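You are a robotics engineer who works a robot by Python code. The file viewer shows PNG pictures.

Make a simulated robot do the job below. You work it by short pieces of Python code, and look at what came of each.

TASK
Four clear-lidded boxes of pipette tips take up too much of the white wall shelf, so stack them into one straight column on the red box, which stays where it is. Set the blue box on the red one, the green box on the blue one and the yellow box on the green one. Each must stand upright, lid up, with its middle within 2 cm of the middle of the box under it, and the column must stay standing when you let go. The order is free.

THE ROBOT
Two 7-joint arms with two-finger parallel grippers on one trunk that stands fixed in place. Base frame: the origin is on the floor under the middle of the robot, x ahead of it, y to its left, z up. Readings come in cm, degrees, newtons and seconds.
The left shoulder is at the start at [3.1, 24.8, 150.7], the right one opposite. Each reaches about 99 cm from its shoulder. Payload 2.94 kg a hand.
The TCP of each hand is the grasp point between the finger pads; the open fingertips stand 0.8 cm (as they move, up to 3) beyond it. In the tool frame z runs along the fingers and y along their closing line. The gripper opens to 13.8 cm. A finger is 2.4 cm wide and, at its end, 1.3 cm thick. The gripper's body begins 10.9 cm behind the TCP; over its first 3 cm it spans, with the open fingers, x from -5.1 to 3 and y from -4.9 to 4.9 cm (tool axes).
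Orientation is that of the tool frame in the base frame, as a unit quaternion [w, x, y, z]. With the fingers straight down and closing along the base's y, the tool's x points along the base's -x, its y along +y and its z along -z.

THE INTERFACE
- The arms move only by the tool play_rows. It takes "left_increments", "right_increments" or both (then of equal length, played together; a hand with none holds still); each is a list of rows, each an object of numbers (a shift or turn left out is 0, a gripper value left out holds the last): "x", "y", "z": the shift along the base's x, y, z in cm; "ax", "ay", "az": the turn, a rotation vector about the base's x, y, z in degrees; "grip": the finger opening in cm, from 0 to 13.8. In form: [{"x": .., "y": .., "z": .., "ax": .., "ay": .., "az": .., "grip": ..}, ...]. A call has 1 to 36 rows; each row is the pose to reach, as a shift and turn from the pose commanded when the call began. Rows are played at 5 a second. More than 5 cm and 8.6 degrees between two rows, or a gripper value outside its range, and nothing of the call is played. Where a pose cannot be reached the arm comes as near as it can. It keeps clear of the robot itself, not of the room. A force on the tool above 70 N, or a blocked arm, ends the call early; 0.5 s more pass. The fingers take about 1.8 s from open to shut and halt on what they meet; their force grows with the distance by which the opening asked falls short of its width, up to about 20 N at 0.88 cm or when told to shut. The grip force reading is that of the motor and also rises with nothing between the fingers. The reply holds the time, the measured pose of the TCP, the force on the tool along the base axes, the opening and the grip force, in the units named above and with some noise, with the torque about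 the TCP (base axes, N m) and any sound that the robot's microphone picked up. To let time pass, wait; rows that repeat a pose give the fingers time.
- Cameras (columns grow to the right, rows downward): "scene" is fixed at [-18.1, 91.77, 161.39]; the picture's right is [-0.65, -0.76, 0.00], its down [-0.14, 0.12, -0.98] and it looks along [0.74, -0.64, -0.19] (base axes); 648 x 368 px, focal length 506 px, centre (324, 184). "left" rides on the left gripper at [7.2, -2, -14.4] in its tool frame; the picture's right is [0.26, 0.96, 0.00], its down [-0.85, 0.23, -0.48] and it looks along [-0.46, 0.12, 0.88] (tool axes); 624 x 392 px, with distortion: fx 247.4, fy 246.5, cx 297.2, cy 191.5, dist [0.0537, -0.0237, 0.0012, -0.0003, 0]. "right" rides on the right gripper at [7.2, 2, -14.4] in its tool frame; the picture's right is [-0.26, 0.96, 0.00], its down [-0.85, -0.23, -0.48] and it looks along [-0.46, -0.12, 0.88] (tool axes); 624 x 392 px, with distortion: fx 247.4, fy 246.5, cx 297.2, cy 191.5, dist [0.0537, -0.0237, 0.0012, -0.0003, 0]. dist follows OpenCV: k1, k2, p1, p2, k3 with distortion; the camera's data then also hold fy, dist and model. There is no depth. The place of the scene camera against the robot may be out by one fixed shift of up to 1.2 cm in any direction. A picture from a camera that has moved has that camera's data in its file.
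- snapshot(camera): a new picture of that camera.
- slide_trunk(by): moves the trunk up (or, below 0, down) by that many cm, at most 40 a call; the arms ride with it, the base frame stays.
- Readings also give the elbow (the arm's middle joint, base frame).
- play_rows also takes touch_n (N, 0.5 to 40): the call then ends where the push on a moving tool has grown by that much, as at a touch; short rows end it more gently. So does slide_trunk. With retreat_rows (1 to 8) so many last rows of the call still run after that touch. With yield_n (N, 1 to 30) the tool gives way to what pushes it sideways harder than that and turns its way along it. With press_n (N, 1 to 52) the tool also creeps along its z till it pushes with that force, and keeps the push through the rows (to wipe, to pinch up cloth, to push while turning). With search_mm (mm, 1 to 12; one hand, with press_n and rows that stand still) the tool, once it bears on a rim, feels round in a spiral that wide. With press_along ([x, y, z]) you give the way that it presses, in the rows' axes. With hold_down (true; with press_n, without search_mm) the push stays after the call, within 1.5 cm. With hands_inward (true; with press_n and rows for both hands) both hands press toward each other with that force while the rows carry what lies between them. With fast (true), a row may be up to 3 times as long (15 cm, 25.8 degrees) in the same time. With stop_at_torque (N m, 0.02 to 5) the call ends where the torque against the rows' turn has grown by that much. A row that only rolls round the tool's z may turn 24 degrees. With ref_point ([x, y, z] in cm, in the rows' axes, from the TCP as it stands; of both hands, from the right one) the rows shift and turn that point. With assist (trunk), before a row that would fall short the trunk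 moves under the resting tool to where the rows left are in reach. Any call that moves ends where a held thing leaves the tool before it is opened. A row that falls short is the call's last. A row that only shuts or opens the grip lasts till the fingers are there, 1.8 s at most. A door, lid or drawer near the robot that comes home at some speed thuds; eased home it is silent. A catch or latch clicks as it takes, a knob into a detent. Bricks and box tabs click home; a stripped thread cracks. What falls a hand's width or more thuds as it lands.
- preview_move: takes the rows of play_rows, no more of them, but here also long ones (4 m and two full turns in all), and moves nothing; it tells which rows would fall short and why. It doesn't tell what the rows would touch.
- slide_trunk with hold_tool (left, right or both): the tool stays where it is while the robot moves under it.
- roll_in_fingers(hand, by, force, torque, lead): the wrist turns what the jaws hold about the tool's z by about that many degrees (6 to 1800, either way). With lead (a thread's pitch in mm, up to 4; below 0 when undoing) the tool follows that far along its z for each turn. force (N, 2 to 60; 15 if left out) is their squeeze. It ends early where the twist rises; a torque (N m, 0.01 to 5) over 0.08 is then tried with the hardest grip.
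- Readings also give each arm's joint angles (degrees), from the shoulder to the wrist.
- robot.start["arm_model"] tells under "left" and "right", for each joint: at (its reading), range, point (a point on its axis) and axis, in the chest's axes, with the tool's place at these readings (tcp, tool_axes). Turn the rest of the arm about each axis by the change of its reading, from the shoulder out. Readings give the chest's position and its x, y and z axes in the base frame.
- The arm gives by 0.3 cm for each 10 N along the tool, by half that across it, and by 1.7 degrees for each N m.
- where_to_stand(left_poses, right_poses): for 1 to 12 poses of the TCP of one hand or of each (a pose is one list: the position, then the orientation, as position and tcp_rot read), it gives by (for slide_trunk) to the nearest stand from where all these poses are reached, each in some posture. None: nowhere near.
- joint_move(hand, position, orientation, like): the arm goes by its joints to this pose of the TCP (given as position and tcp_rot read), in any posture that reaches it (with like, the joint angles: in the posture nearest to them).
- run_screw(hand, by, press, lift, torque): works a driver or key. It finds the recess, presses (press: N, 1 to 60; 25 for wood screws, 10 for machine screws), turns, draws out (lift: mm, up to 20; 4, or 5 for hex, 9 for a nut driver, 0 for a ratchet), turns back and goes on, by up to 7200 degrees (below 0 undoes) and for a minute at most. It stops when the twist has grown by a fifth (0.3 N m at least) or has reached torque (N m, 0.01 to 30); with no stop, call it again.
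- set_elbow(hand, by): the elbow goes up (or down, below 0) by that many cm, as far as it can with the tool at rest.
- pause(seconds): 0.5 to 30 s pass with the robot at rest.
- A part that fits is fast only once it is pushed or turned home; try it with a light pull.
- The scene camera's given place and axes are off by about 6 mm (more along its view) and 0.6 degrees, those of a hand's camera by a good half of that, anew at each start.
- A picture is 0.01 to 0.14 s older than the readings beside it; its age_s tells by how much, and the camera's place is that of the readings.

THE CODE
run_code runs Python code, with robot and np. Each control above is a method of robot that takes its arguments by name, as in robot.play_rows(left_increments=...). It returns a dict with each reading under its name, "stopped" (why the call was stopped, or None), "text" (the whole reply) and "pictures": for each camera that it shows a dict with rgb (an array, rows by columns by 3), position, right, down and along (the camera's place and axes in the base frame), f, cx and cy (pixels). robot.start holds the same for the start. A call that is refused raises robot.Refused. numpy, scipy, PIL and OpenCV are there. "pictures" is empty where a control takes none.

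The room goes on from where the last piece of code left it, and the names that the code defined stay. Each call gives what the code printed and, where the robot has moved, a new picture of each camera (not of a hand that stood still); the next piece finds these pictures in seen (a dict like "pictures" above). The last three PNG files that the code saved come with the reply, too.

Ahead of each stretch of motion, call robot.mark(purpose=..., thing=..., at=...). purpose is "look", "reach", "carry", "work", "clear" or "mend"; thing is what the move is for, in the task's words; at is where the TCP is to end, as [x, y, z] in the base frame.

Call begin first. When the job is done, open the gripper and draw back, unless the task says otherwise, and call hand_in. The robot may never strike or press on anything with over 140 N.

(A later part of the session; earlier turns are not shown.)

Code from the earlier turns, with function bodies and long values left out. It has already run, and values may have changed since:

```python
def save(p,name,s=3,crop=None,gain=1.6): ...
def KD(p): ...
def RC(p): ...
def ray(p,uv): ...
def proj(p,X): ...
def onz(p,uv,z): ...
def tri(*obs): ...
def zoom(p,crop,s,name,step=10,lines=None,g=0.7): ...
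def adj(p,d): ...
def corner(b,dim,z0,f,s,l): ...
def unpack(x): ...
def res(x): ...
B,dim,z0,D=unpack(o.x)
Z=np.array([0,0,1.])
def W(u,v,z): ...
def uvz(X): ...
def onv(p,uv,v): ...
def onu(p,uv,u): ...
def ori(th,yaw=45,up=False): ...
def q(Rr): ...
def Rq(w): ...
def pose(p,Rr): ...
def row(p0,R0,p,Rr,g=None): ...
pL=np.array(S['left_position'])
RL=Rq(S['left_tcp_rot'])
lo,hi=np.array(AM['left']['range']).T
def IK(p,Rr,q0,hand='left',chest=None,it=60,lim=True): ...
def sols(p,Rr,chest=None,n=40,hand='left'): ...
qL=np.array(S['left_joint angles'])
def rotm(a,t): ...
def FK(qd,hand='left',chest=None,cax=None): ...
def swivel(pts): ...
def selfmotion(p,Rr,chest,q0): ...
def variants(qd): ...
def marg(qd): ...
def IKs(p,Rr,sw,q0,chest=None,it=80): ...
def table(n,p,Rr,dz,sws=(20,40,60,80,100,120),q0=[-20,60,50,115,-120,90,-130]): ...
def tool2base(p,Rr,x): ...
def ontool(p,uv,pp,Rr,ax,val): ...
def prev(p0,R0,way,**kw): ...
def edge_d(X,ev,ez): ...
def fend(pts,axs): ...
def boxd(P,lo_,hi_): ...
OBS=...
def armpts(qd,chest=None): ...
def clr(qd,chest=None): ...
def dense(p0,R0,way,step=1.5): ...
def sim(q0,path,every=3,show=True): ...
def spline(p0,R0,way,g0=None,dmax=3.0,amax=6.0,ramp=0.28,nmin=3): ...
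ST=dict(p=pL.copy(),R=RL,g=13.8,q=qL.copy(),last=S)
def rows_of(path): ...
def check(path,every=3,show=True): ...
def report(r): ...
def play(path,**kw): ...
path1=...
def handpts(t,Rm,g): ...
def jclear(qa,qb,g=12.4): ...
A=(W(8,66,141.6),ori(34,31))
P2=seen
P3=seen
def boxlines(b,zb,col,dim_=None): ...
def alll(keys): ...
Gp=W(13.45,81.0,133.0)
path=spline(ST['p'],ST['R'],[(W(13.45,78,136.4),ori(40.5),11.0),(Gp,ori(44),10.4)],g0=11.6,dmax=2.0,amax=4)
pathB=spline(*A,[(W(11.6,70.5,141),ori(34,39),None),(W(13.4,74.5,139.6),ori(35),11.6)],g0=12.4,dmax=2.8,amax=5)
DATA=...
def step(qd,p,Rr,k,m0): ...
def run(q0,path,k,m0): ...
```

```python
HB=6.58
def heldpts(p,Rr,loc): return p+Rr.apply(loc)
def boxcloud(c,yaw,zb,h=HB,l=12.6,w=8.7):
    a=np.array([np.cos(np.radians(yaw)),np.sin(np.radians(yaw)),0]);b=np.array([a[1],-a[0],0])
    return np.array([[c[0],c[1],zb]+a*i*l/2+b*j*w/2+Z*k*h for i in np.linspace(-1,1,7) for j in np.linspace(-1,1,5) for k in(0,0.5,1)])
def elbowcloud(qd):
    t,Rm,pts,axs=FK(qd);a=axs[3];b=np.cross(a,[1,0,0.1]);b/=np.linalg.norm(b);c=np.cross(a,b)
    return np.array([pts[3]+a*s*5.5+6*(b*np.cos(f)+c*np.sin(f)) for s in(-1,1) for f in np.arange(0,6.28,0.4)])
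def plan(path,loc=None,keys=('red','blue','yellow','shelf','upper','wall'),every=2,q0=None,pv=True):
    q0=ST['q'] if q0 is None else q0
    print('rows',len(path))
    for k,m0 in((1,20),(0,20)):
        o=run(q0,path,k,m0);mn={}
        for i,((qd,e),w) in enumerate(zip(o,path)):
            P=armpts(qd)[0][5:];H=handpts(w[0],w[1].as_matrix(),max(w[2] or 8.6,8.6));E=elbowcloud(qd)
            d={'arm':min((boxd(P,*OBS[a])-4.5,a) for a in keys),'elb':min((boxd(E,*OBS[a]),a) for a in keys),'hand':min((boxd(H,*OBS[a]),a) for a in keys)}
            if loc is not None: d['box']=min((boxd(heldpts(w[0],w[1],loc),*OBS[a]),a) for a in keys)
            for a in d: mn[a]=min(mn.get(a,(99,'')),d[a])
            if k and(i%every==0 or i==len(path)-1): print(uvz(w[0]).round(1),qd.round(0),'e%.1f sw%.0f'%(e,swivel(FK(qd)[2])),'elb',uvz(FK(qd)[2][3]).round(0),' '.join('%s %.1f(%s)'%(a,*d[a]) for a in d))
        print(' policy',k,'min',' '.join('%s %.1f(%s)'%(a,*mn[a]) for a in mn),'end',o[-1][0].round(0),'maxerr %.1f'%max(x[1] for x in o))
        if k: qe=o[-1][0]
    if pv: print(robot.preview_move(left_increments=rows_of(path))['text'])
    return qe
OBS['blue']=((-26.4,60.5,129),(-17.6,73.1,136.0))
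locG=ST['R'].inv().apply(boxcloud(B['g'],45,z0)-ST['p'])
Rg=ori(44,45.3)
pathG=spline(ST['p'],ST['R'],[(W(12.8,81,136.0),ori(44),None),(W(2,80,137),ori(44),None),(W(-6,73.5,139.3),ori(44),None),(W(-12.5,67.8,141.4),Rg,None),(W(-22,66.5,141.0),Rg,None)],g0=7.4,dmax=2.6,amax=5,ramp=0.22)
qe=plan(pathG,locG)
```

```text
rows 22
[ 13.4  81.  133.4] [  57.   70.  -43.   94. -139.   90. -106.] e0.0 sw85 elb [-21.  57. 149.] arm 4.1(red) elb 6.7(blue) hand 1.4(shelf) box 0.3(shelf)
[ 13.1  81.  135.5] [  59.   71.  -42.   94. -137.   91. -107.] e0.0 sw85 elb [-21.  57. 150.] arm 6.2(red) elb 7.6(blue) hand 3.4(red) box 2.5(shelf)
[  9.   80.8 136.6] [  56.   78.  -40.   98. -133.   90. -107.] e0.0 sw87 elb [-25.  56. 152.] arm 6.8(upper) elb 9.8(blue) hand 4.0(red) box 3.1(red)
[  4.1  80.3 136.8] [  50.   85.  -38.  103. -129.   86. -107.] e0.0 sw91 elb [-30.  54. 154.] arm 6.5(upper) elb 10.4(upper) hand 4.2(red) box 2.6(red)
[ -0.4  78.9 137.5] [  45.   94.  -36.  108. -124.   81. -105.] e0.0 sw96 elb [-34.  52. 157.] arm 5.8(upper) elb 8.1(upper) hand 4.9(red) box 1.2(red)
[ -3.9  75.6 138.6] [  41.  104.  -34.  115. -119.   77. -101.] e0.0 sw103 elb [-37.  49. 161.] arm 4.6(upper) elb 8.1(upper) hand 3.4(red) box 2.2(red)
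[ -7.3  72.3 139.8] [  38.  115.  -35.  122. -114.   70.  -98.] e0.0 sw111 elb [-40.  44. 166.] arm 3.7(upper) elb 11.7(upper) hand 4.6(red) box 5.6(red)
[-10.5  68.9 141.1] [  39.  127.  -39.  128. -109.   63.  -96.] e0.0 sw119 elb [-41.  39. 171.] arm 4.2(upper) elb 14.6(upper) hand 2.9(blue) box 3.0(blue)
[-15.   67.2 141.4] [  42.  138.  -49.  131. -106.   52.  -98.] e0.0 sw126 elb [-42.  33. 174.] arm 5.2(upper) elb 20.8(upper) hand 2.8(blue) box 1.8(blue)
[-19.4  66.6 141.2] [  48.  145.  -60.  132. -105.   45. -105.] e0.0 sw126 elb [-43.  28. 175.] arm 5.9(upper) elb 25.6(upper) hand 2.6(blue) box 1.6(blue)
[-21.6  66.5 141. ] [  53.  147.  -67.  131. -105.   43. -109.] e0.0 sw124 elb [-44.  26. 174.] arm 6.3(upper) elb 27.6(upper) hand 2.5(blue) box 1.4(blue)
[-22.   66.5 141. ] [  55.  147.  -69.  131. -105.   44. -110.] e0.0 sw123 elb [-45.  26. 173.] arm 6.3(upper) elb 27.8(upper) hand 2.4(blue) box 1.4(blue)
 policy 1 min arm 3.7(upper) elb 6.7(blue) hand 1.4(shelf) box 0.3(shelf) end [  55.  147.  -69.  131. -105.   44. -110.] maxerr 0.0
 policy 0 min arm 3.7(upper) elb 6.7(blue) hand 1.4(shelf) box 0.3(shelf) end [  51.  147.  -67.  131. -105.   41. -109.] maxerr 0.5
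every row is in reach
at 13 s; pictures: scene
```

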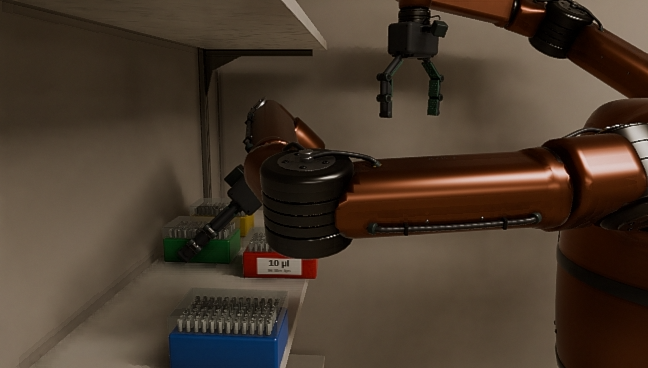

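```python
def carryG(zs=(136,137,139.3),yaws=(45,45,45,45.3),vs=(80,73.5),us=(2,-6),th=44):
    return spline(ST['p'],ST['R'],[(W(12.8,81,zs[0]),ori(th,yaws[0]),None),(W(us[0],vs[0],zs[1]),ori(th,yaws[1]),None),(W(us[1],vs[1],zs[2]),ori(th,yaws[2]),None),(W(-12.5,67.8,141.4),ori(th,yaws[3]),None),(W(-22,66.5,141.0),Rg,None)],g0=7.4,dmax=2.6,amax=5,ramp=0.22)
def summ(q0,path,dz=0):
    s=''
    for k in(1,0):
        o=run(q0,[(w[0]-Z*dz,w[1]) for w in path],k,20);s+=' | %s sw%.0f e%.1f'%(o[-1][0].round(0),swivel(FK(o[-1][0])[2]),max(x[1] for x in o))
    return s
for dz in(0,5.5):
    if dz:
        qq=run(ST['q'],[(ST['p']-Z*d,ST['R']) for d in np.linspace(0,dz,4)],1,20)[-1][0];print('after trunk',qq.round(0),swivel(FK(qq)[2]),FK(qq)[2][3][2]+dz)
        print('   ',summ(qq,pathG,dz))
    for sw in(80,75,70,65):
        qq,e=IKs(ST['p']-Z*dz,ST['R'],sw,ST['q']);print(dz,sw,'elbz %.0f'%(FK(qq)[2][3][2]+dz),summ(qq,pathG,dz))
for yw in [(45,35,30,35),(45,25,20,30),(45,55,60,55)]:
    print(yw,summ(ST['q'],carryG(yaws=yw)))
print('low',summ(ST['q'],carryG(zs=(135.6,135.6,135.8),vs=(81,78),us=(2,-7))))
```

```text
0 80 elbz 147  | [  53.  147.  -67.  131. -105.   42. -110.] sw124 e0.1 | [  51.  147.  -66.  131. -105.   41. -109.] sw125 e0.5
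0 75 elbz 144  | [  53.  147.  -67.  131. -105.   42. -110.] sw124 e0.2 | [  51.  147.  -66.  131. -105.   41. -109.] sw125 e0.5
0 70 elbz 142  | [  53.  147.  -67.  131. -105.   42. -110.] sw124 e0.2 | [ -30.   66.   65.  130. -123.  100. -136.] sw61 e0.0
0 65 elbz 140  | [ -36.   68.   67.  130. -121.   95. -133.] sw66 e0.0 | [ -25.   64.   64.  130. -124.  103. -138.] sw56 e0.0
after trunk [  53.   68.  -45.   93. -142.   86. -103.] 86.69932996505257 152.1333611227441
     | [  40.  143.  -65.  134. -120.   38.  -91.] sw135 e0.0 | [  34.  144.  -61.  134. -121.   35.  -87.] sw139 e0.0
5.5 80 elbz 149  | [  36.  144.  -62.  134. -121.   36.  -88.] sw138 e0.0 | [  25.  147.  -55.  134. -124.   31.  -80.] sw146 e0.0
5.5 75 elbz 147  | [  34.  144.  -61.  134. -121.   35.  -87.] sw139 e0.0 | [  24.  147.  -54.  134. -124.   31.  -79.] sw146 e0.2
5.5 70 elbz 145  | [  33.  145.  -60.  134. -121.   35.  -87.] sw139 e0.0 | [ -40.   65.   60.  132. -126.   87. -130.] sw71 e0.0
5.5 65 elbz 143  | [  33.  145.  -60.  134. -121.   34.  -86.] sw140 e0.0 | [ -35.   62.   60.  132. -127.   91. -133.] sw66 e0.0
(45, 35, 30, 35)  | [  55.  147.  -69.  131. -105.   44. -111.] sw123 e0.0 | [  52.  147.  -67.  131. -105.   42. -109.] sw125 e0.5
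(45, 25, 20, 30)  | [  55.  147.  -68.  131. -105.   43. -110.] sw123 e0.0 | [  52.  147.  -67.  131. -105.   42. -110.] sw125 e0.5
(45, 55, 60, 55)  | [  55.  147.  -68.  131. -105.   44. -110.] sw123 e0.0 | [  51.  147.  -66.  131. -105.   41. -109.] sw126 e0.5
low  | [  55.  147.  -68.  131. -105.   43. -110.] sw123 e0.0 | [  51.  147.  -67.  131. -105.   41. -109.] sw125 e0.5
at 13 s; pictures: none, as the robot has not moved
```

```python
wayG=[(W(12.8,81,136.0),ori(44),None),(W(1,80.6,137),ori(44),None),(W(-7,74,139.3),ori(44),None),(W(-12.5,67.8,141.4),Rg,None),(W(-22,66.5,141.0),Rg,None)]
placeG=[(W(-22,66.5,139.6),Rg,None)]
TY=33
wayR=[(W(-22,63.5,145.5),ori(41),None),(W(-12,65,145.5),ori(35),None),(W(5,70,141.5),ori(30),None),(W(24,73,139.8),ori(28,44.5),None),(W(30.5,75.5,138),ori(29,44),None),(W(30.5,81.8,132.9),ori(TY,44),None)]
Ry=ori(TY,45.3)
wayY=[(W(29.5,81.8,136.5),ori(TY,44),None),(W(15,79,140),ori(TY),None),(W(0,71,143.5),ori(TY),None),(W(-11,67,147.8),Ry,None),(W(-22,66.5,147.5),Ry,None)]
placeY=[(W(-22,66.5,146.1),Ry,None)]
qe=ST['q'];p_,R_=ST['p'],ST['R']
OBS['bg']=((-26.4,60.5,129),(-17.6,73.1,142.6))
for n,wy,ks in[('G',wayG+placeG,('red','blue','upper')),('R',wayR,('red','bg','upper')),('Y',wayY+placeY,('red','bg','upper'))]:
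    pth=spline(p_,R_,wy,g0=8.6,dmax=2.8,amax=5,ramp=0.22);print(n)
    qe=plan(pth,None,keys=ks,every=3,q0=qe,pv=False);p_,R_=pth[-1][0],pth[-1][1]
full=wayG+placeG+wayR+wayY+placeY
print(robot.preview_move(left_increments=rows_of([(w[0],w[1],None) for w in full]))['text'])
```

```text
G
rows 21
[ 13.4  81.  133.4] [  57.   70.  -43.   94. -138.   90. -106.] e0.0 sw85 elb [-21.  57. 149.] arm 4.2(red) elb 6.7(blue) hand 2.3(red)
[ 10.7  81.  136.4] [  57.   75.  -41.   96. -135.   90. -108.] e0.0 sw86 elb [-24.  57. 151.] arm 6.9(upper) elb 8.8(blue) hand 3.8(red)
[  2.6  80.7 136.8] [  49.   88.  -37.  103. -128.   84. -107.] e0.0 sw92 elb [-31.  54. 154.] arm 6.5(upper) elb 9.8(upper) hand 4.2(red)
[ -4.1  77.2 138.3] [  41.  103.  -35.  113. -119.   76. -103.] e0.0 sw103 elb [-37.  49. 160.] arm 4.9(upper) elb 7.9(upper) hand 4.4(red)
[ -9.1  71.2 140.3] [  38.  121.  -37.  124. -111.   65.  -97.] e0.0 sw116 elb [-40.  41. 169.] arm 3.6(upper) elb 12.4(upper) hand 3.3(blue)
[-15.5  67.2 141.4] [  42.  139.  -50.  131. -106.   51.  -99.] e0.0 sw126 elb [-42.  32. 175.] arm 5.2(upper) elb 21.4(upper) hand 2.8(blue)
[-22.   66.5 140.9] [  52.  147.  -67.  131. -105.   42. -109.] e0.2 sw125 elb [-44.  26. 174.] arm 6.4(upper) elb 27.8(upper) hand 2.3(blue)
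[-22.   66.5 139.6] [  56.  145.  -70.  132. -109.   44. -108.] e0.0 sw123 elb [-45.  27. 173.] arm 7.2(upper) elb 27.2(upper) hand 1.0(blue)
 policy 1 min arm 3.5(upper) elb 6.7(blue) hand 1.0(blue) end [  56.  145.  -70.  132. -109.   44. -108.] maxerr 0.2
 policy 0 min arm 3.5(upper) elb 6.7(blue) hand 1.0(blue) end [  49.  146.  -67.  132. -108.   40. -105.] maxerr 0.8
R
rows 33
[-22.   66.3 139.9] [  57.  146.  -71.  132. -108.   45. -109.] e0.0 sw122 elb [-45.  27. 172.] arm 5.6(bg) elb 27.4(upper) hand 0.0(bg)
[-22.   65.  142.5] [  67.  147.  -73.  134. -105.   50. -114.] e1.1 sw114 elb [-47.  25. 170.] arm 7.3(upper) elb 28.7(upper) hand 0.0(bg)
[-18.8  63.9 145.5] [  83.  144.  -74.  139. -110.   65. -111.] e0.0 sw102 elb [-49.  27. 165.] arm 9.2(upper) elb 27.2(upper) hand 0.4(bg)
[-11.   65.2 145.5] [  83.  126.  -69.  140. -118.   79.  -95.] e0.0 sw104 elb [-45.  38. 165.] arm 9.2(upper) elb 16.7(upper) hand 1.0(bg)
[ -3.7  67.4 143.8] [  81.  108.  -68.  136. -127.   89.  -86.] e0.0 sw105 elb [-38.  47. 164.] arm 7.8(upper) elb 10.1(upper) hand 5.5(red)
[  3.6  69.7 141.7] [  80.   93.  -69.  129. -134.   95.  -82.] e0.0 sw105 elb [-30.  53. 162.] arm 6.0(upper) elb 3.8(upper) hand 3.4(red)
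[ 11.3  71.  140.9] [  82.   80.  -71.  120. -138.   99.  -82.] e0.0 sw103 elb [-22.  56. 160.] arm 6.3(upper) elb 3.6(upper) hand 2.7(red)
[ 19.1  72.1 140.4] [  85.   68.  -74.  108. -141.  100.  -82.] e0.0 sw103 elb [-14.  57. 159.] arm 6.9(upper) elb 4.7(upper) hand 3.2(red)
[ 26.8  73.7 139.4] [  87.   57.  -77.   94. -142.   96.  -84.] e0.0 sw104 elb [ -7.  57. 158.] arm 7.8(upper) elb 5.6(upper) hand 9.7(red)
[ 30.5  77.8 136.2] [  86.   52.  -77.   80. -143.   88.  -88.] e0.0 sw104 elb [ -4.  56. 156.] arm 9.9(upper) elb 8.0(upper) hand 12.4(red)
[ 30.5  81.1 133.5] [  83.   51.  -77.   73. -143.   82.  -91.] e0.0 sw104 elb [ -4.  56. 155.] arm 11.5(upper) elb 9.6(upper) hand 12.8(red)
[ 30.5  81.8 132.9] [  83.   50.  -77.   71. -142.   81.  -92.] e0.0 sw104 elb [ -4.  56. 154.] arm 11.8(upper) elb 9.9(upper) hand 13.0(red)
 policy 1 min arm 5.6(bg) elb 3.0(upper) hand 0.0(bg) end [  83.   50.  -77.   71. -142.   81.  -92.] maxerr 2.0
 policy 0 min arm 5.6(bg) elb 3.6(upper) hand 0.0(bg) end [  79.   50.  -69.   72. -147.   83.  -95.] maxerr 2.3
Y
rows 29
[ 30.5  81.8 133.3] [  83.   50.  -76.   72. -142.   81.  -92.] e0.0 sw104 elb [ -4.  56. 154.] arm 11.6(upper) elb 9.7(upper) hand 13.0(red)
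[ 29.5  81.8 136.5] [  85.   53.  -76.   74. -140.   83.  -94.] e0.0 sw103 elb [ -5.  56. 156.] arm 9.4(upper) elb 8.0(upper) hand 12.4(red)
[ 22.8  80.8 138.7] [  85.   64.  -75.   87. -138.   86.  -92.] e0.0 sw103 elb [-12.  57. 158.] arm 7.3(upper) elb 5.8(upper) hand 7.3(red)
[ 15.2  79.  140. ] [  84.   75.  -75.  101. -136.   87.  -90.] e0.0 sw104 elb [-19.  57. 160.] arm 5.7(upper) elb 4.0(upper) hand 5.8(red)
[  8.2  75.7 141.5] [  84.   87.  -74.  114. -133.   89.  -88.] e0.0 sw104 elb [-26.  55. 161.] arm 4.4(upper) elb 2.5(upper) hand 5.6(red)
[  1.6  71.7 143.1] [  84.   98.  -73.  126. -129.   89.  -88.] e0.0 sw105 elb [-33.  51. 163.] arm 4.9(upper) elb 5.5(upper) hand 4.9(red)
[ -5.1  68.7 145.9] [  86.  112.  -71.  133. -123.   86.  -92.] e0.0 sw104 elb [-40.  45. 164.] arm 6.5(upper) elb 11.4(upper) hand 6.9(bg)
[-12.4  66.9 147.8] [  87.  128.  -71.  137. -118.   78. -100.] e0.0 sw102 elb [-46.  37. 165.] arm 7.6(upper) elb 18.0(upper) hand 2.8(bg)
[-19.7  66.6 147.7] [  87.  144.  -76.  137. -115.   65. -112.] e0.0 sw100 elb [-49.  27. 164.] arm 8.2(upper) elb 27.2(upper) hand 2.7(bg)
[-22.   66.5 146.5] [  89.  147.  -81.  137. -116.   62. -115.] e0.9 sw99 elb [-50.  25. 162.] arm 8.7(upper) elb 29.6(upper) hand 1.5(bg)
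[-22.   66.5 146.1] [  89.  147.  -82.  137. -117.   61. -115.] e0.9 sw99 elb [-50.  26. 162.] arm 8.8(upper) elb 29.7(upper) hand 1.1(bg)
 policy 1 min arm 4.3(upper) elb 2.5(upper) hand 1.1(bg) end [  89.  147.  -82.  137. -117.   61. -115.] maxerr 1.0
 policy 0 min arm 4.3(upper) elb 2.5(upper) hand 1.1(bg) end [  88.  147.  -81.  137. -117.   61. -114.] maxerr 1.0
left hand would fall short: row 10, 11, 12, 13, 14 (row 10: joint 1, 2 at its end (1 is at the shoulder); short by 9.0 cm and 2.0 degrees; another posture of the arm reaches the last pose; with assist the robot looks for a place from which the rows are in reach)
at 13 s; pictures: scene
```

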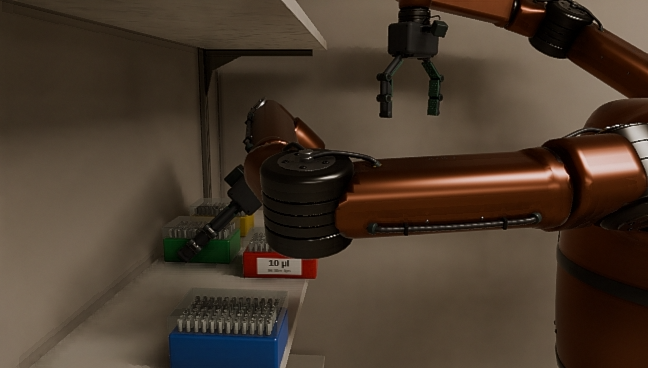

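```python
def pv(way): return robot.preview_move(left_increments=rows_of([(w[0],w[1],None) for w in way]))['text'][:170]
for u in(-24,-27,-30,-36):
    print(u,pv(wayG+[(W(u,66.5,141),Rg)]))
print('rows',pv(spline(ST['p'],ST['R'],wayG,g0=8.6,dmax=2.8,amax=5,ramp=0.22)+[(W(-30,66.5,141),Rg)]))
print('retrace',pv(wayG+wayG[::-1][1:]))
print('deep low',pv([wayG[0],(W(-22,81,136),ori(44)),(W(-22,81,138),ori(44)),(W(-22,74,141),ori(44)),(W(-22,66.5,141),Rg),(W(-32,66.5,141),Rg)]))
print('y height',pv(wayG+[(W(-22,66.5,147.5),ori(33))]))
```

```text
-24 every row is in reach
-27 every row is in reach
-30 every row is in reach
-36 every row is in reach
rows every row is in reach
retrace every row is in reach
deep low left hand would fall short: row 6 (row 6: joint 2 at its end (1 is at the shoulder); short by 8.4 cm and 0.0 degrees; another posture of the arm reaches the last pose; wi
y height every row is in reach
at 13 s; pictures: scene
```

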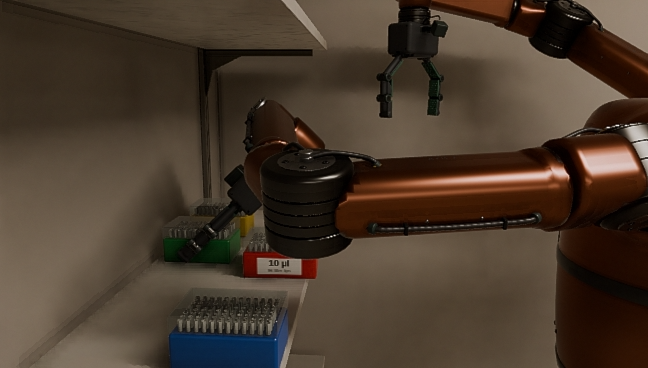

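```python
pathG=spline(ST['p'],ST['R'],wayG,g0=7.4,dmax=2.6,amax=5,ramp=0.22)
cl=[min(boxd(heldpts(w[0],w[1],locG),*OBS[a]) for a in('red','blue','yellow','wall')) for w in pathG];print(np.round(cl,1))
t=pv(pathG+[(W(-30,66.5,141),Rg)]);print(t)
if t.startswith('every') and min(cl)>1.2:
    qG0=ST['q'].copy()
    robot.mark(purpose='carry',thing='green box',at=[float(a) for a in W(-22,66.5,139.6)])
    r=play(pathG);print(clr(ST['q']),swivel(FK(ST['q'])[2]))
```

```text
[3.3 3.3 3.3 3.3 3.3 3.2 3.1 3.  2.3 1.4 2.8 4.4 5.4 4.1 3.  1.9 1.8 1.7 1.6 1.5 1.4 1.4]
left hand would fall short: row 23 (row 23: joint 2 at its end (1 is at the shoulder); short by 6.1 cm and 0.0 degrees; another posture of the arm reaches the last pose;
at 13 s; pictures: scene
```

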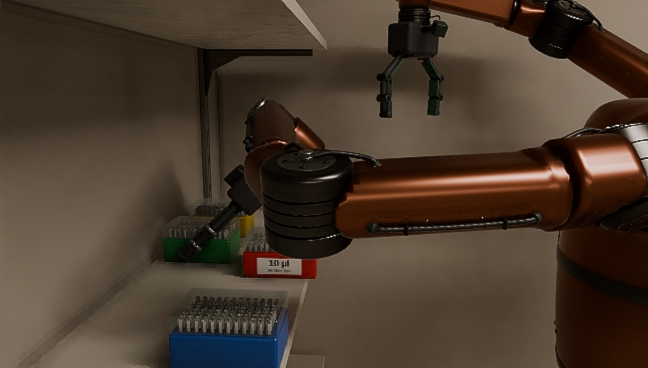

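```python
import time
def probe(way,tail,dm=(2.2,2.6,3.0,3.6,4.4)):
    s=''
    for d in dm:
        p=spline(ST['p'],ST['R'],way,g0=7.4,dmax=d,amax=6,ramp=0.22)
        if len(p)+len(tail)>36: s+=' -';continue
        t=pv(p+tail);s+=' Y' if t.startswith('every') else ' n'
    return s
tail=[(W(-30,66.5,141),Rg)]
t0=time.time()
def wG(pts,yaws=None,th=44):
    yaws=yaws or [45]*len(pts)
    return [(W(*p),ori(th,y),None) for p,y in zip(pts,yaws)]+[(W(-22,66.5,141.0),Rg,None)]
VAR={'base':wayG,
'low':wG([(12.8,81,135.5),(0,80.6,135.5),(-7,73,135.5),(-8.5,68,138),(-12,66.8,141.3)]),
'early_fwd':wG([(12.8,80.5,137),(8,77,141),(0,69,141.3),(-10,66.5,141.3)]),
'low_fwd':wG([(12.8,81,135.5),(0,80.6,135.5),(-6.5,73,135.5),(-7,64,136.5),(-12,65,141.3)]),
'yaw+':wG([(12.8,81,136),(1,81,137),(-7,74,139.3),(-12.5,67.8,141.4)],[45,52,56,52]),
'yaw-':wG([(12.8,81,136),(1,81,137),(-7,74,139.3),(-12.5,67.8,141.4)],[45,38,32,36]),
}
for k,w in VAR.items(): print(k,probe(w,tail),round(time.time()-t0))
print([probe(wayG,tail,(2.8,)) for _ in range(3)])
```

```text
base  Y n Y Y Y 2
low  n Y Y n Y 4
early_fwd  n n n n n 5
low_fwd  n n n n Y 7
yaw+  n Y Y Y Y 8
yaw-  Y Y Y Y Y 9
[' Y', ' Y', ' Y']
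at 13 s; pictures: scene
```

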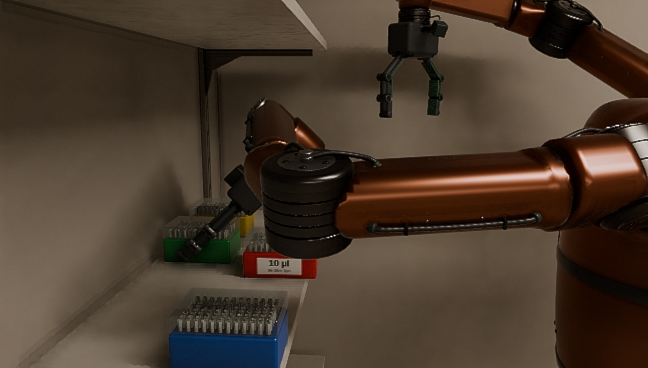

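```python
dms=(2.0,2.3,2.5,2.7,2.9,3.2,3.5,4.0)
pts=[(12.8,81,136),(0.5,81,137),(-7.5,74.5,139.3),(-13,68,141.4)]
for yw in ([45,45,45,45],[45,41,38,40],[45,38,32,36],[44,34,26,32]):
    print(yw,probe(wG(pts,yw),tail,dms))
for th in (40,36):
    w=[(W(*p),ori(t_),None) for p,t_ in zip(pts,(44,th,th,(44+th)/2))]+[(W(-22,66.5,141.0),Rg,None)]
    print('th',th,probe(w,tail,dms))
for pts2 in ([(12.8,81,136),(-2,81.5,137),(-10,76,139.8),(-15,69,141.4)],[(12.8,81,137),(1,80,139),(-7,73,141),(-13,67.5,141.4)]):
    print(pts2,probe(wG(pts2),tail,dms))
```

```text
[45, 45, 45, 45]  Y Y Y Y Y Y Y Y
[45, 41, 38, 40]  Y n Y Y Y Y Y Y
[45, 38, 32, 36]  Y Y Y Y Y Y Y Y
[44, 34, 26, 32]  Y Y Y n Y Y Y Y
th 40  n n Y n n n n Y
th 36  n n n n n n n n
[(12.8, 81, 136), (-2, 81.5, 137), (-10, 76, 139.8), (-15, 69, 141.4)]  Y n Y Y Y Y Y Y
[(12.8, 81, 137), (1, 80, 139), (-7, 73, 141), (-13, 67.5, 141.4)]  n Y Y Y Y Y n Y
at 13 s; pictures: scene
```

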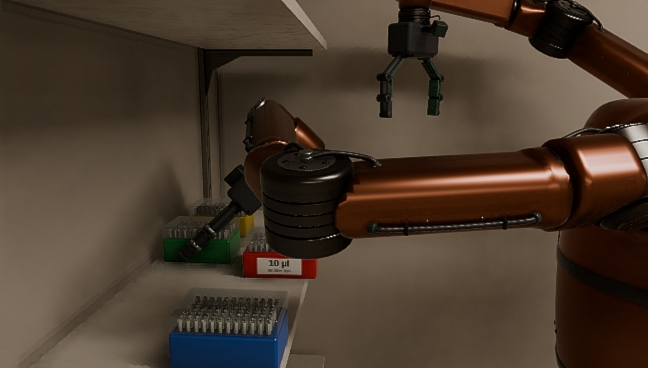

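```python
pathG1=spline(ST['p'],ST['R'],[(W(12.8,81,136.0),ori(44),None),(W(-1.5,81,137.2),ori(44),None)],g0=7.4,dmax=2.6,amax=5,ramp=0.28)
qe=plan(pathG1,locG,keys=('red','blue','yellow','upper','wall'),every=3)
qG0=ST['q'].copy()
robot.mark(purpose='carry',thing='green box',at=[float(a) for a in W(-22,66.5,139.6)])
r=play(pathG1);print(clr(ST['q']),swivel(FK(ST['q'])[2]))
DATA.append((qG0,None,pathG1,list(ST['q'])))
```

```text
rows 10
[ 13.4  81.  133.5] [  57.   70.  -43.   94. -138.   90. -106.] e0.0 sw85 elb [-21.  57. 149.] arm 4.2(red) elb 6.7(blue) hand 2.3(red) box 3.3(red)
[  9.6  81.  136.8] [  56.   77.  -40.   97. -134.   90. -108.] e0.0 sw86 elb [-25.  56. 151.] arm 6.6(upper) elb 9.5(blue) hand 4.2(red) box 3.3(red)
[  2.6  81.  137.2] [  49.   88.  -37.  103. -128.   84. -108.] e0.0 sw92 elb [-31.  54. 154.] arm 6.2(upper) elb 9.7(upper) hand 4.6(red) box 3.3(red)
[ -1.5  81.  137.2] [  44.   95.  -36.  105. -124.   78. -108.] e0.0 sw97 elb [-35.  52. 157.] arm 6.2(upper) elb 8.1(upper) hand 4.6(red) box 3.3(red)
 policy 1 min arm 4.2(red) elb 6.7(blue) hand 2.3(red) box 3.3(red) end [  44.   95.  -36.  105. -124.   78. -108.] maxerr 0.0
 policy 0 min arm 4.2(red) elb 6.7(blue) hand 2.3(red) box 3.3(red) end [  44.   95.  -36.  105. -124.   78. -108.] maxerr 0.0
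every row is in reach
t 15.1 stopped None | tcp uvz [ -1.48  81.06 137.29] gap 8.39 gripF 18.7 F [-0.07  0.35 -0.9 ] T [ 0.03 -0.    0.  ]
   pitch 44.2 yaw 45.1 yaxis-z 0.003 q [45.3, 95.4, -36.8, 104.7, -123.1, 78.2, -107.9] elb [-34.45  51.52 156.92] chest [0.07, 0.1, 149.99]
    left joints allow a turn about the tool's z of [60.0, -320.0]
tcp [ -2.  81. 138.] wr [ -1.  62. 156.] fe [ -3.  67. 160.] elb [-35.  52. 157.] upper 10.1 shelf 19.4 wall 21.6 red 13.5 blue 20.6 green 17.8 yellow 31.3 bg 16.0 97.19272694413611
at 15 s; pictures: scene, left
```

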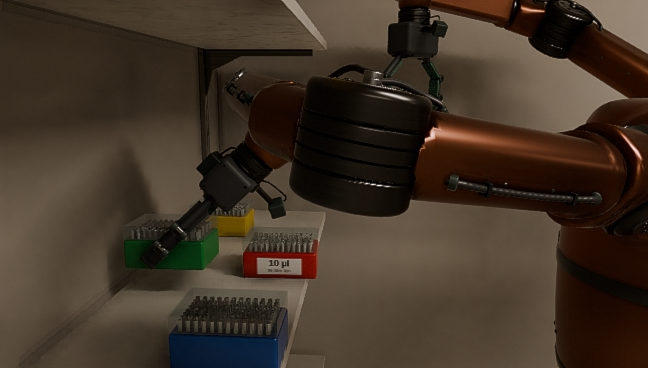

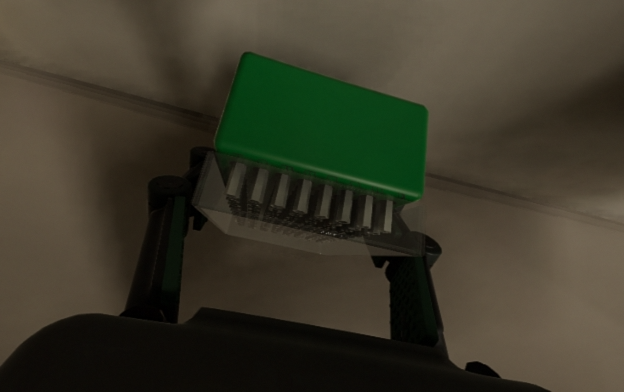

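```python
P5=seen
wayG2=[(W(-8,75,139.3),ori(44),None),(W(-13,68.3,141.4),Rg,None),(W(-22,66.5,141.0),Rg,None)]
pathG2=spline(ST['p'],ST['R'],wayG2,g0=7.4,dmax=2.6,amax=5,ramp=0.28)
for sw in(90,85,80,75,70,65,60):
    qq,e=IKs(ST['p'],ST['R'],sw,ST['q']);print(sw,qq.round(0),'elb',uvz(FK(qq)[2][3]).round(1),'clr %.1f'%min(boxd(elbowcloud(qq),*OBS[a]) for a in('blue','shelf')),summ(qq,pathG2))
print('return trips')
for sw in(60,70,78):
  qb,e=IKs(W(-22,66.5,139.6),Rg,sw,[-29,65,63,130,-123,100,-137])
  pth=spline(W(-22,66.5,139.6),Rg,wayR,g0=8.6,dmax=2.8,amax=5,ramp=0.22);print(sw)
  plan(pth,None,keys=('red','bg','upper'),every=3,q0=qb,pv=False)
```

```text
90 [  33.   90.  -20.  105. -127.   83. -112.] elb [-34.6  51.9 153.1] clr 13.8  | [  53.  147.  -67.  131. -105.   42. -110.] sw124 e0.2 | [  51.  147.  -66.  131. -105.   41. -109.] sw126 e0.6
85 [  29.   86.  -13.  105. -130.   86. -114.] elb [-34.5  52.1 150.6] clr 11.7  | [  53.  147.  -67.  131. -105.   42. -110.] sw124 e0.2 | [  51.  147.  -66.  131. -105.   41. -109.] sw126 e0.6
80 [  26.   82.   -7.  105. -133.   89. -117.] elb [-34.1  52.2 148.2] clr 9.4  | [ -36.   68.   67.  130. -121.   95. -133.] sw66 e0.0 | [ -31.   66.   65.  130. -122.   99. -135.] sw62 e0.0
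75 [  24.   78.   -2.  105. -136.   92. -120.] elb [-33.5  52.3 145.8] clr 7.2  | [ -35.   68.   67.  130. -121.   96. -133.] sw65 e0.0 | [ -28.   65.   65.  130. -123.  101. -137.] sw59 e0.0
70 [  23.   74.    2.  106. -139.   95. -124.] elb [-32.8  52.2 143.4] clr 5.1  | [ -35.   68.   66.  130. -121.   96. -133.] sw65 e0.0 | [ -24.   63.   64.  131. -125.  104. -139.] sw56 e0.0
65 [  23.   70.    6.  106. -143.   98. -127.] elb [-31.8  52.1 141.2] clr 3.3  | [ -35.   68.   66.  130. -121.   96. -133.] sw65 e0.0 | [ -21.   62.   64.  131. -126.  106. -141.] sw52 e0.0
60 [  23.   66.    9.  107. -146.  100. -131.] elb [-30.7  52.  139. ] clr 2.7  | [ -34.   68.   66.  130. -121.   96. -133.] sw65 e0.0 | [ -17.   60.   63.  131. -128.  109. -144.] sw48 e0.0
return trips
60
rows 33
[-22.   66.3 139.9] [ -31.   65.   64.  131. -124.   98. -136.] e0.0 sw61 elb [-49.  35. 140.] arm 5.6(bg) elb 26.0(bg) hand 0.0(bg)
[-22.   65.  142.5] [ -34.   68.   70.  132. -120.   99. -133.] e0.0 sw63 elb [-50.  35. 142.] arm 8.5(bg) elb 26.6(bg) hand 0.0(bg)
[-18.8  63.9 145.5] [ -38.   75.   72.  136. -119.   98. -124.] e0.0 sw70 elb [-50.  36. 147.] arm 9.7(upper) elb 25.6(bg) hand 0.4(bg)
[-11.   65.2 145.5] [ -36.   92.   61.  135. -123.   95. -105.] e0.0 sw88 elb [-45.  42. 155.] arm 9.3(upper) elb 16.9(upper) hand 1.0(bg)
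[ -3.7  67.4 143.8] [ -38.  113.   51.  130. -125.   87.  -85.] e0.0 sw109 elb [-38.  46. 165.] arm 8.1(upper) elb 10.3(upper) hand 5.5(red)
[  3.6  69.7 141.7] [ -46.  132.   49.  121. -125.   80.  -71.] e0.0 sw126 elb [-27.  48. 171.] arm 5.5(upper) elb 4.9(upper) hand 3.4(red)
[ 11.3  71.  140.9] [ -54.  146.   54.  110. -123.   78.  -67.] e0.0 sw132 elb [-18.  49. 172.] arm 4.7(upper) elb 3.9(upper) hand 2.7(red)
[ 19.1  72.1 140.4] [ -66.  147.   69.   98. -126.   82.  -71.] e6.8 sw124 elb [-16.  51. 169.] arm 2.7(upper) elb 3.9(upper) hand 3.2(red)
[ 26.8  73.7 139.4] [ -66.  147.   70.   87. -124.   80.  -72.] e18.8 sw124 elb [-16.  51. 169.] arm -0.2(upper) elb 3.9(upper) hand 9.7(red)
[ 30.5  77.8 136.2] [ -66.  147.   65.   77. -121.   71.  -73.] e26.2 sw126 elb [-16.  51. 169.] arm -2.0(upper) elb 3.9(upper) hand 12.4(red)
[ 30.5  81.1 133.5] [ -66.  147.   61.   71. -117.   64.  -74.] e28.5 sw128 elb [-16.  51. 168.] arm -2.1(upper) elb 3.9(upper) hand 12.8(red)
[ 30.5  81.8 132.9] [ -66.  147.   60.   70. -117.   62.  -74.] e29.1 sw129 elb [-16.  51. 168.] arm -2.2(upper) elb 3.9(upper) hand 13.0(red)
 policy 1 min arm -2.2(upper) elb 3.2(upper) hand 0.0(bg) end [ -66.  147.   60.   70. -117.   62.  -74.] maxerr 29.1
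 policy 0 min arm -2.2(upper) elb 3.1(upper) hand 0.0(bg) end [ -66.  147.   60.   70. -117.   62.  -74.] maxerr 29.1
70
rows 33
[-22.   66.3 139.9] [ -40.   69.   67.  130. -121.   91. -131.] e0.0 sw70 elb [-51.  34. 144.] arm 5.6(bg) elb 28.3(bg) hand 0.0(bg)
[-22.   65.  142.5] [ -41.   70.   72.  132. -118.   94. -130.] e0.0 sw68 elb [-51.  34. 145.] arm 8.3(upper) elb 28.2(bg) hand 0.0(bg)
[-18.8  63.9 145.5] [ -41.   76.   74.  136. -118.   96. -122.] e0.0 sw72 elb [-50.  36. 148.] arm 9.7(upper) elb 26.3(bg) hand 0.4(bg)
[-11.   65.2 145.5] [ -39.   93.   63.  135. -122.   94. -104.] e0.0 sw89 elb [-46.  42. 156.] arm 9.3(upper) elb 16.8(upper) hand 1.0(bg)
[ -3.7  67.4 143.8] [ -41.  113.   53.  130. -125.   87.  -85.] e0.0 sw109 elb [-38.  46. 165.] arm 8.1(upper) elb 10.4(upper) hand 5.5(red)
[  3.6  69.7 141.7] [ -48.  131.   51.  121. -125.   81.  -72.] e0.0 sw124 elb [-27.  48. 171.] arm 5.4(upper) elb 4.9(upper) hand 3.4(red)
[ 11.3  71.  140.9] [ -54.  146.   54.  110. -123.   78.  -67.] e0.0 sw132 elb [-18.  49. 172.] arm 4.7(upper) elb 3.8(upper) hand 2.7(red)
[ 19.1  72.1 140.4] [ -66.  147.   69.   98. -126.   82.  -71.] e6.8 sw124 elb [-16.  51. 169.] arm 2.7(upper) elb 3.9(upper) hand 3.2(red)
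[ 26.8  73.7 139.4] [ -66.  147.   70.   87. -124.   80.  -72.] e18.8 sw124 elb [-16.  51. 169.] arm -0.2(upper) elb 3.9(upper) hand 9.7(red)
[ 30.5  77.8 136.2] [ -66.  147.   65.   77. -121.   71.  -73.] e26.2 sw126 elb [-16.  51. 169.] arm -2.0(upper) elb 3.9(upper) hand 12.4(red)
[ 30.5  81.1 133.5] [ -66.  147.   61.   71. -117.   64.  -74.] e28.5 sw128 elb [-16.  51. 168.] arm -2.1(upper) elb 3.9(upper) hand 12.8(red)
[ 30.5  81.8 132.9] [ -66.  147.   60.   70. -117.   62.  -74.] e29.1 sw129 elb [-16.  51. 168.] arm -2.2(upper) elb 3.9(upper) hand 13.0(red)
 policy 1 min arm -2.2(upper) elb 3.2(upper) hand 0.0(bg) end [ -66.  147.   60.   70. -117.   62.  -74.] maxerr 29.1
 policy 0 min arm -2.2(upper) elb 3.1(upper) hand 0.0(bg) end [ -66.  147.   60.   70. -117.   62.  -74.] maxerr 29.1
78
rows 33
[-22.   66.3 139.9] [ -48.   72.   70.  130. -119.   86. -127.] e0.0 sw76 elb [-52.  33. 148.] arm 5.6(bg) elb 28.8(upper) hand 0.0(bg)
[-22.   65.  142.5] [ -46.   71.   74.  131. -117.   91. -128.] e0.0 sw73 elb [-51.  33. 147.] arm 8.1(upper) elb 29.2(upper) hand 0.0(bg)
[-18.8  63.9 145.5] [ -45.   77.   76.  135. -118.   94. -121.] e0.0 sw75 elb [-50.  35. 149.] arm 9.6(upper) elb 26.2(upper) hand 0.4(bg)
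[-11.   65.2 145.5] [ -43.   93.   66.  135. -122.   93. -103.] e0.0 sw90 elb [-46.  42. 157.] arm 9.3(upper) elb 16.8(upper) hand 1.0(bg)
[ -3.7  67.4 143.8] [ -45.  112.   58.  130. -125.   87.  -86.] e0.0 sw108 elb [-38.  46. 165.] arm 8.1(upper) elb 10.6(upper) hand 5.5(red)
[  3.6  69.7 141.7] [ -50.  131.   54.  121. -126.   81.  -73.] e0.0 sw123 elb [-28.  48. 170.] arm 5.3(upper) elb 4.9(upper) hand 3.4(red)
[ 11.3  71.  140.9] [ -55.  145.   54.  110. -123.   78.  -67.] e0.0 sw132 elb [-18.  49. 172.] arm 4.6(upper) elb 3.7(upper) hand 2.7(red)
[ 19.1  72.1 140.4] [ -66.  147.   69.   98. -126.   82.  -71.] e6.8 sw124 elb [-16.  51. 169.] arm 2.7(upper) elb 3.9(upper) hand 3.2(red)
[ 26.8  73.7 139.4] [ -66.  147.   70.   87. -124.   80.  -72.] e18.8 sw124 elb [-16.  51. 169.] arm -0.2(upper) elb 3.9(upper) hand 9.7(red)
[ 30.5  77.8 136.2] [ -66.  147.   65.   77. -121.   71.  -73.] e26.2 sw126 elb [-16.  51. 169.] arm -2.0(upper) elb 3.9(upper) hand 12.4(red)
[ 30.5  81.1 133.5] [ -66.  147.   61.   71. -117.   64.  -74.] e28.5 sw128 elb [-16.  51. 168.] arm -2.1(upper) elb 3.9(upper) hand 12.8(red)
[ 30.5  81.8 132.9] [ -66.  147.   60.   70. -117.   62.  -74.] e29.1 sw129 elb [-16.  51. 168.] arm -2.2(upper) elb 3.9(upper) hand 13.0(red)
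 policy 1 min arm -2.2(upper) elb 3.2(upper) hand 0.0(bg) end [ -66.  147.   60.   70. -117.   62.  -74.] maxerr 29.1
 policy 0 min arm -2.2(upper) elb 3.2(upper) hand 0.0(bg) end [ -66.  147.   60.   70. -117.   62.  -74.] maxerr 29.1
at 15 s; pictures: none, as the robot has not moved
```

```python
robot.mark(purpose='carry',thing='green box',at=[float(a) for a in W(-22,66.5,139.6)])
r=robot.set_elbow(hand='left',by=-11);report(r);ST['q']=np.array(r['left_joint angles'])
qe=plan(pathG2,locG,keys=('red','blue','upper','wall'),every=3)
t=pv(pathG2+tail);print(t)
if t.startswith('every') and qe[1]<90 and np.linalg.norm(np.array(r['left_position'])-ST['p'])<0.6:
    qG1=ST['q'].copy();r=play(pathG2);print(clr(ST['q']),swivel(FK(ST['q'])[2]));DATA.append((qG1,None,pathG2,list(ST['q'])))
```

```text
t 16.7 stopped None | tcp uvz [ -1.48  81.07 137.3 ] gap 8.39 gripF 18.7 F [-0.28 -0.28 -1.5 ] T [ 0.01 -0.04 -0.01]
   pitch 44.2 yaw 45.1 yaxis-z 0.003 q [24.8, 79.1, -2.9, 105.2, -135.4, 92.0, -120.0] elb [-33.96  52.33 146.39] chest [0.07, 0.14, 150.51]
rows 15
[ -1.8  80.8 137.3] [  24.   80.   -2.  106. -135.   92. -120.] e0.0 sw76 elb [-34.  52. 146.] arm 6.5(upper) elb 7.9(blue) hand 4.8(red) box 3.1(red)
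[ -5.3  77.7 138.4] [  12.   86.    8.  112. -129.   90. -117.] e0.0 sw81 elb [-38.  50. 149.] arm 5.3(upper) elb 12.8(blue) hand 5.3(red) box 3.6(red)
[ -9.7  72.4 140.2] [  -9.   86.   31.  121. -125.   93. -116.] e0.0 sw80 elb [-42.  46. 149.] arm 3.8(upper) elb 17.5(upper) hand 2.7(blue) box 3.5(blue)
[-14.6  67.7 141.4] [ -21.   78.   50.  129. -123.  100. -122.] e0.0 sw71 elb [-46.  42. 146.] arm 5.7(upper) elb 20.5(blue) hand 2.8(blue) box 1.8(blue)
[-20.7  66.5 141.1] [ -32.   70.   64.  130. -121.   97. -131.] e0.0 sw66 elb [-49.  36. 143.] arm 7.4(upper) elb 25.9(blue) hand 2.5(blue) box 1.5(blue)
[-22.   66.5 141. ] [ -35.   68.   67.  130. -121.   96. -133.] e0.0 sw66 elb [-50.  35. 143.] arm 7.7(upper) elb 27.3(blue) hand 2.4(blue) box 1.4(blue)
 policy 1 min arm 3.8(upper) elb 7.9(blue) hand 2.4(blue) box 1.4(blue) end [ -35.   68.   67.  130. -121.   96. -133.] maxerr 0.0
 policy 0 min arm 3.8(upper) elb 7.9(blue) hand 2.4(blue) box 1.4(blue) end [ -28.   65.   65.  130. -123.  101. -136.] maxerr 0.0
every row is in reach
every row is in reach
t 20.1 stopped None | tcp uvz [-21.96  66.46 141.13] gap 8.39 gripF 19.0 F [-0.42  1.41 -1.3 ] T [-0.01 -0.04 -0.03]
   pitch 44.0 yaw 45.0 yaxis-z -0.002 q [-30.6, 66.3, 65.9, 130.0, -121.8, 99.3, -135.5] elb [-48.55  35.38 140.63] chest [0.07, 0.06, 150.23]
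    left joints allow a turn about the tool's z of [40.0, -320.0]
tcp [-22.  66. 141.] wr [-22.  48. 159.] fe [-27.  51. 162.] elb [-49.  35. 141.] upper 12.3 shelf 23.7 wall 36.1 red 29.9 blue 17.3 green 40.8 yellow 55.2 bg 11.3 61.12034104802021
at 20 s; pictures: scene, left
```

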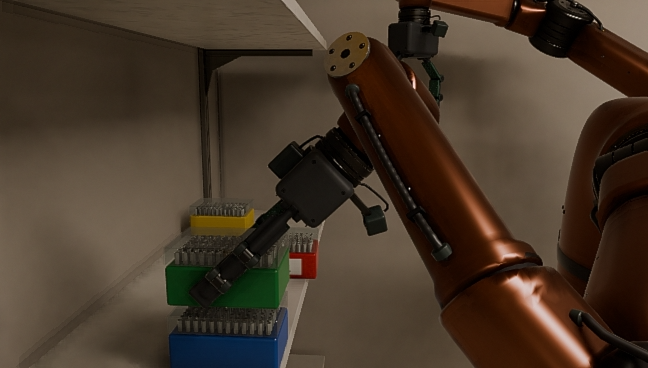

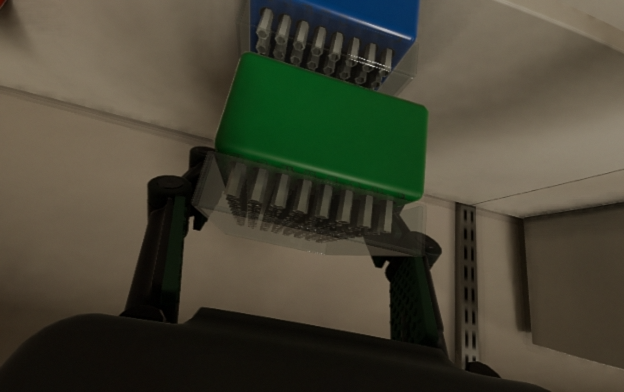

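```python
P6=seen
dim2=np.array([12.5,8.65,4.45,6.55])
gc=np.array(r['left_position'])+Rq(r['left_tcp_rot']).apply(locG.mean(0));print('held centre',uvz(gc))
Ls=boxlines(B['b'],z0,(0,255,255),dim2)+boxlines([gc[0],gc[1],45.2],gc[2]-HB/2,(255,255,0),dim2)
zoom(P6['left'],(180,0,460,270),5,'a.png',step=20,lines=Ls,g=0.45)
zoom(adj(P6['scene'],D['sc']),(150,215,330,368),8,'b.png',step=10,lines=Ls,g=0.55)
zoom(P6['left'],(400,0,624,392),3,'c.png',step=20,g=0.5)
```

```text
held centre [-22.    66.8  140.79]
at 20 s; pictures: a.png, b.png, c.png
```

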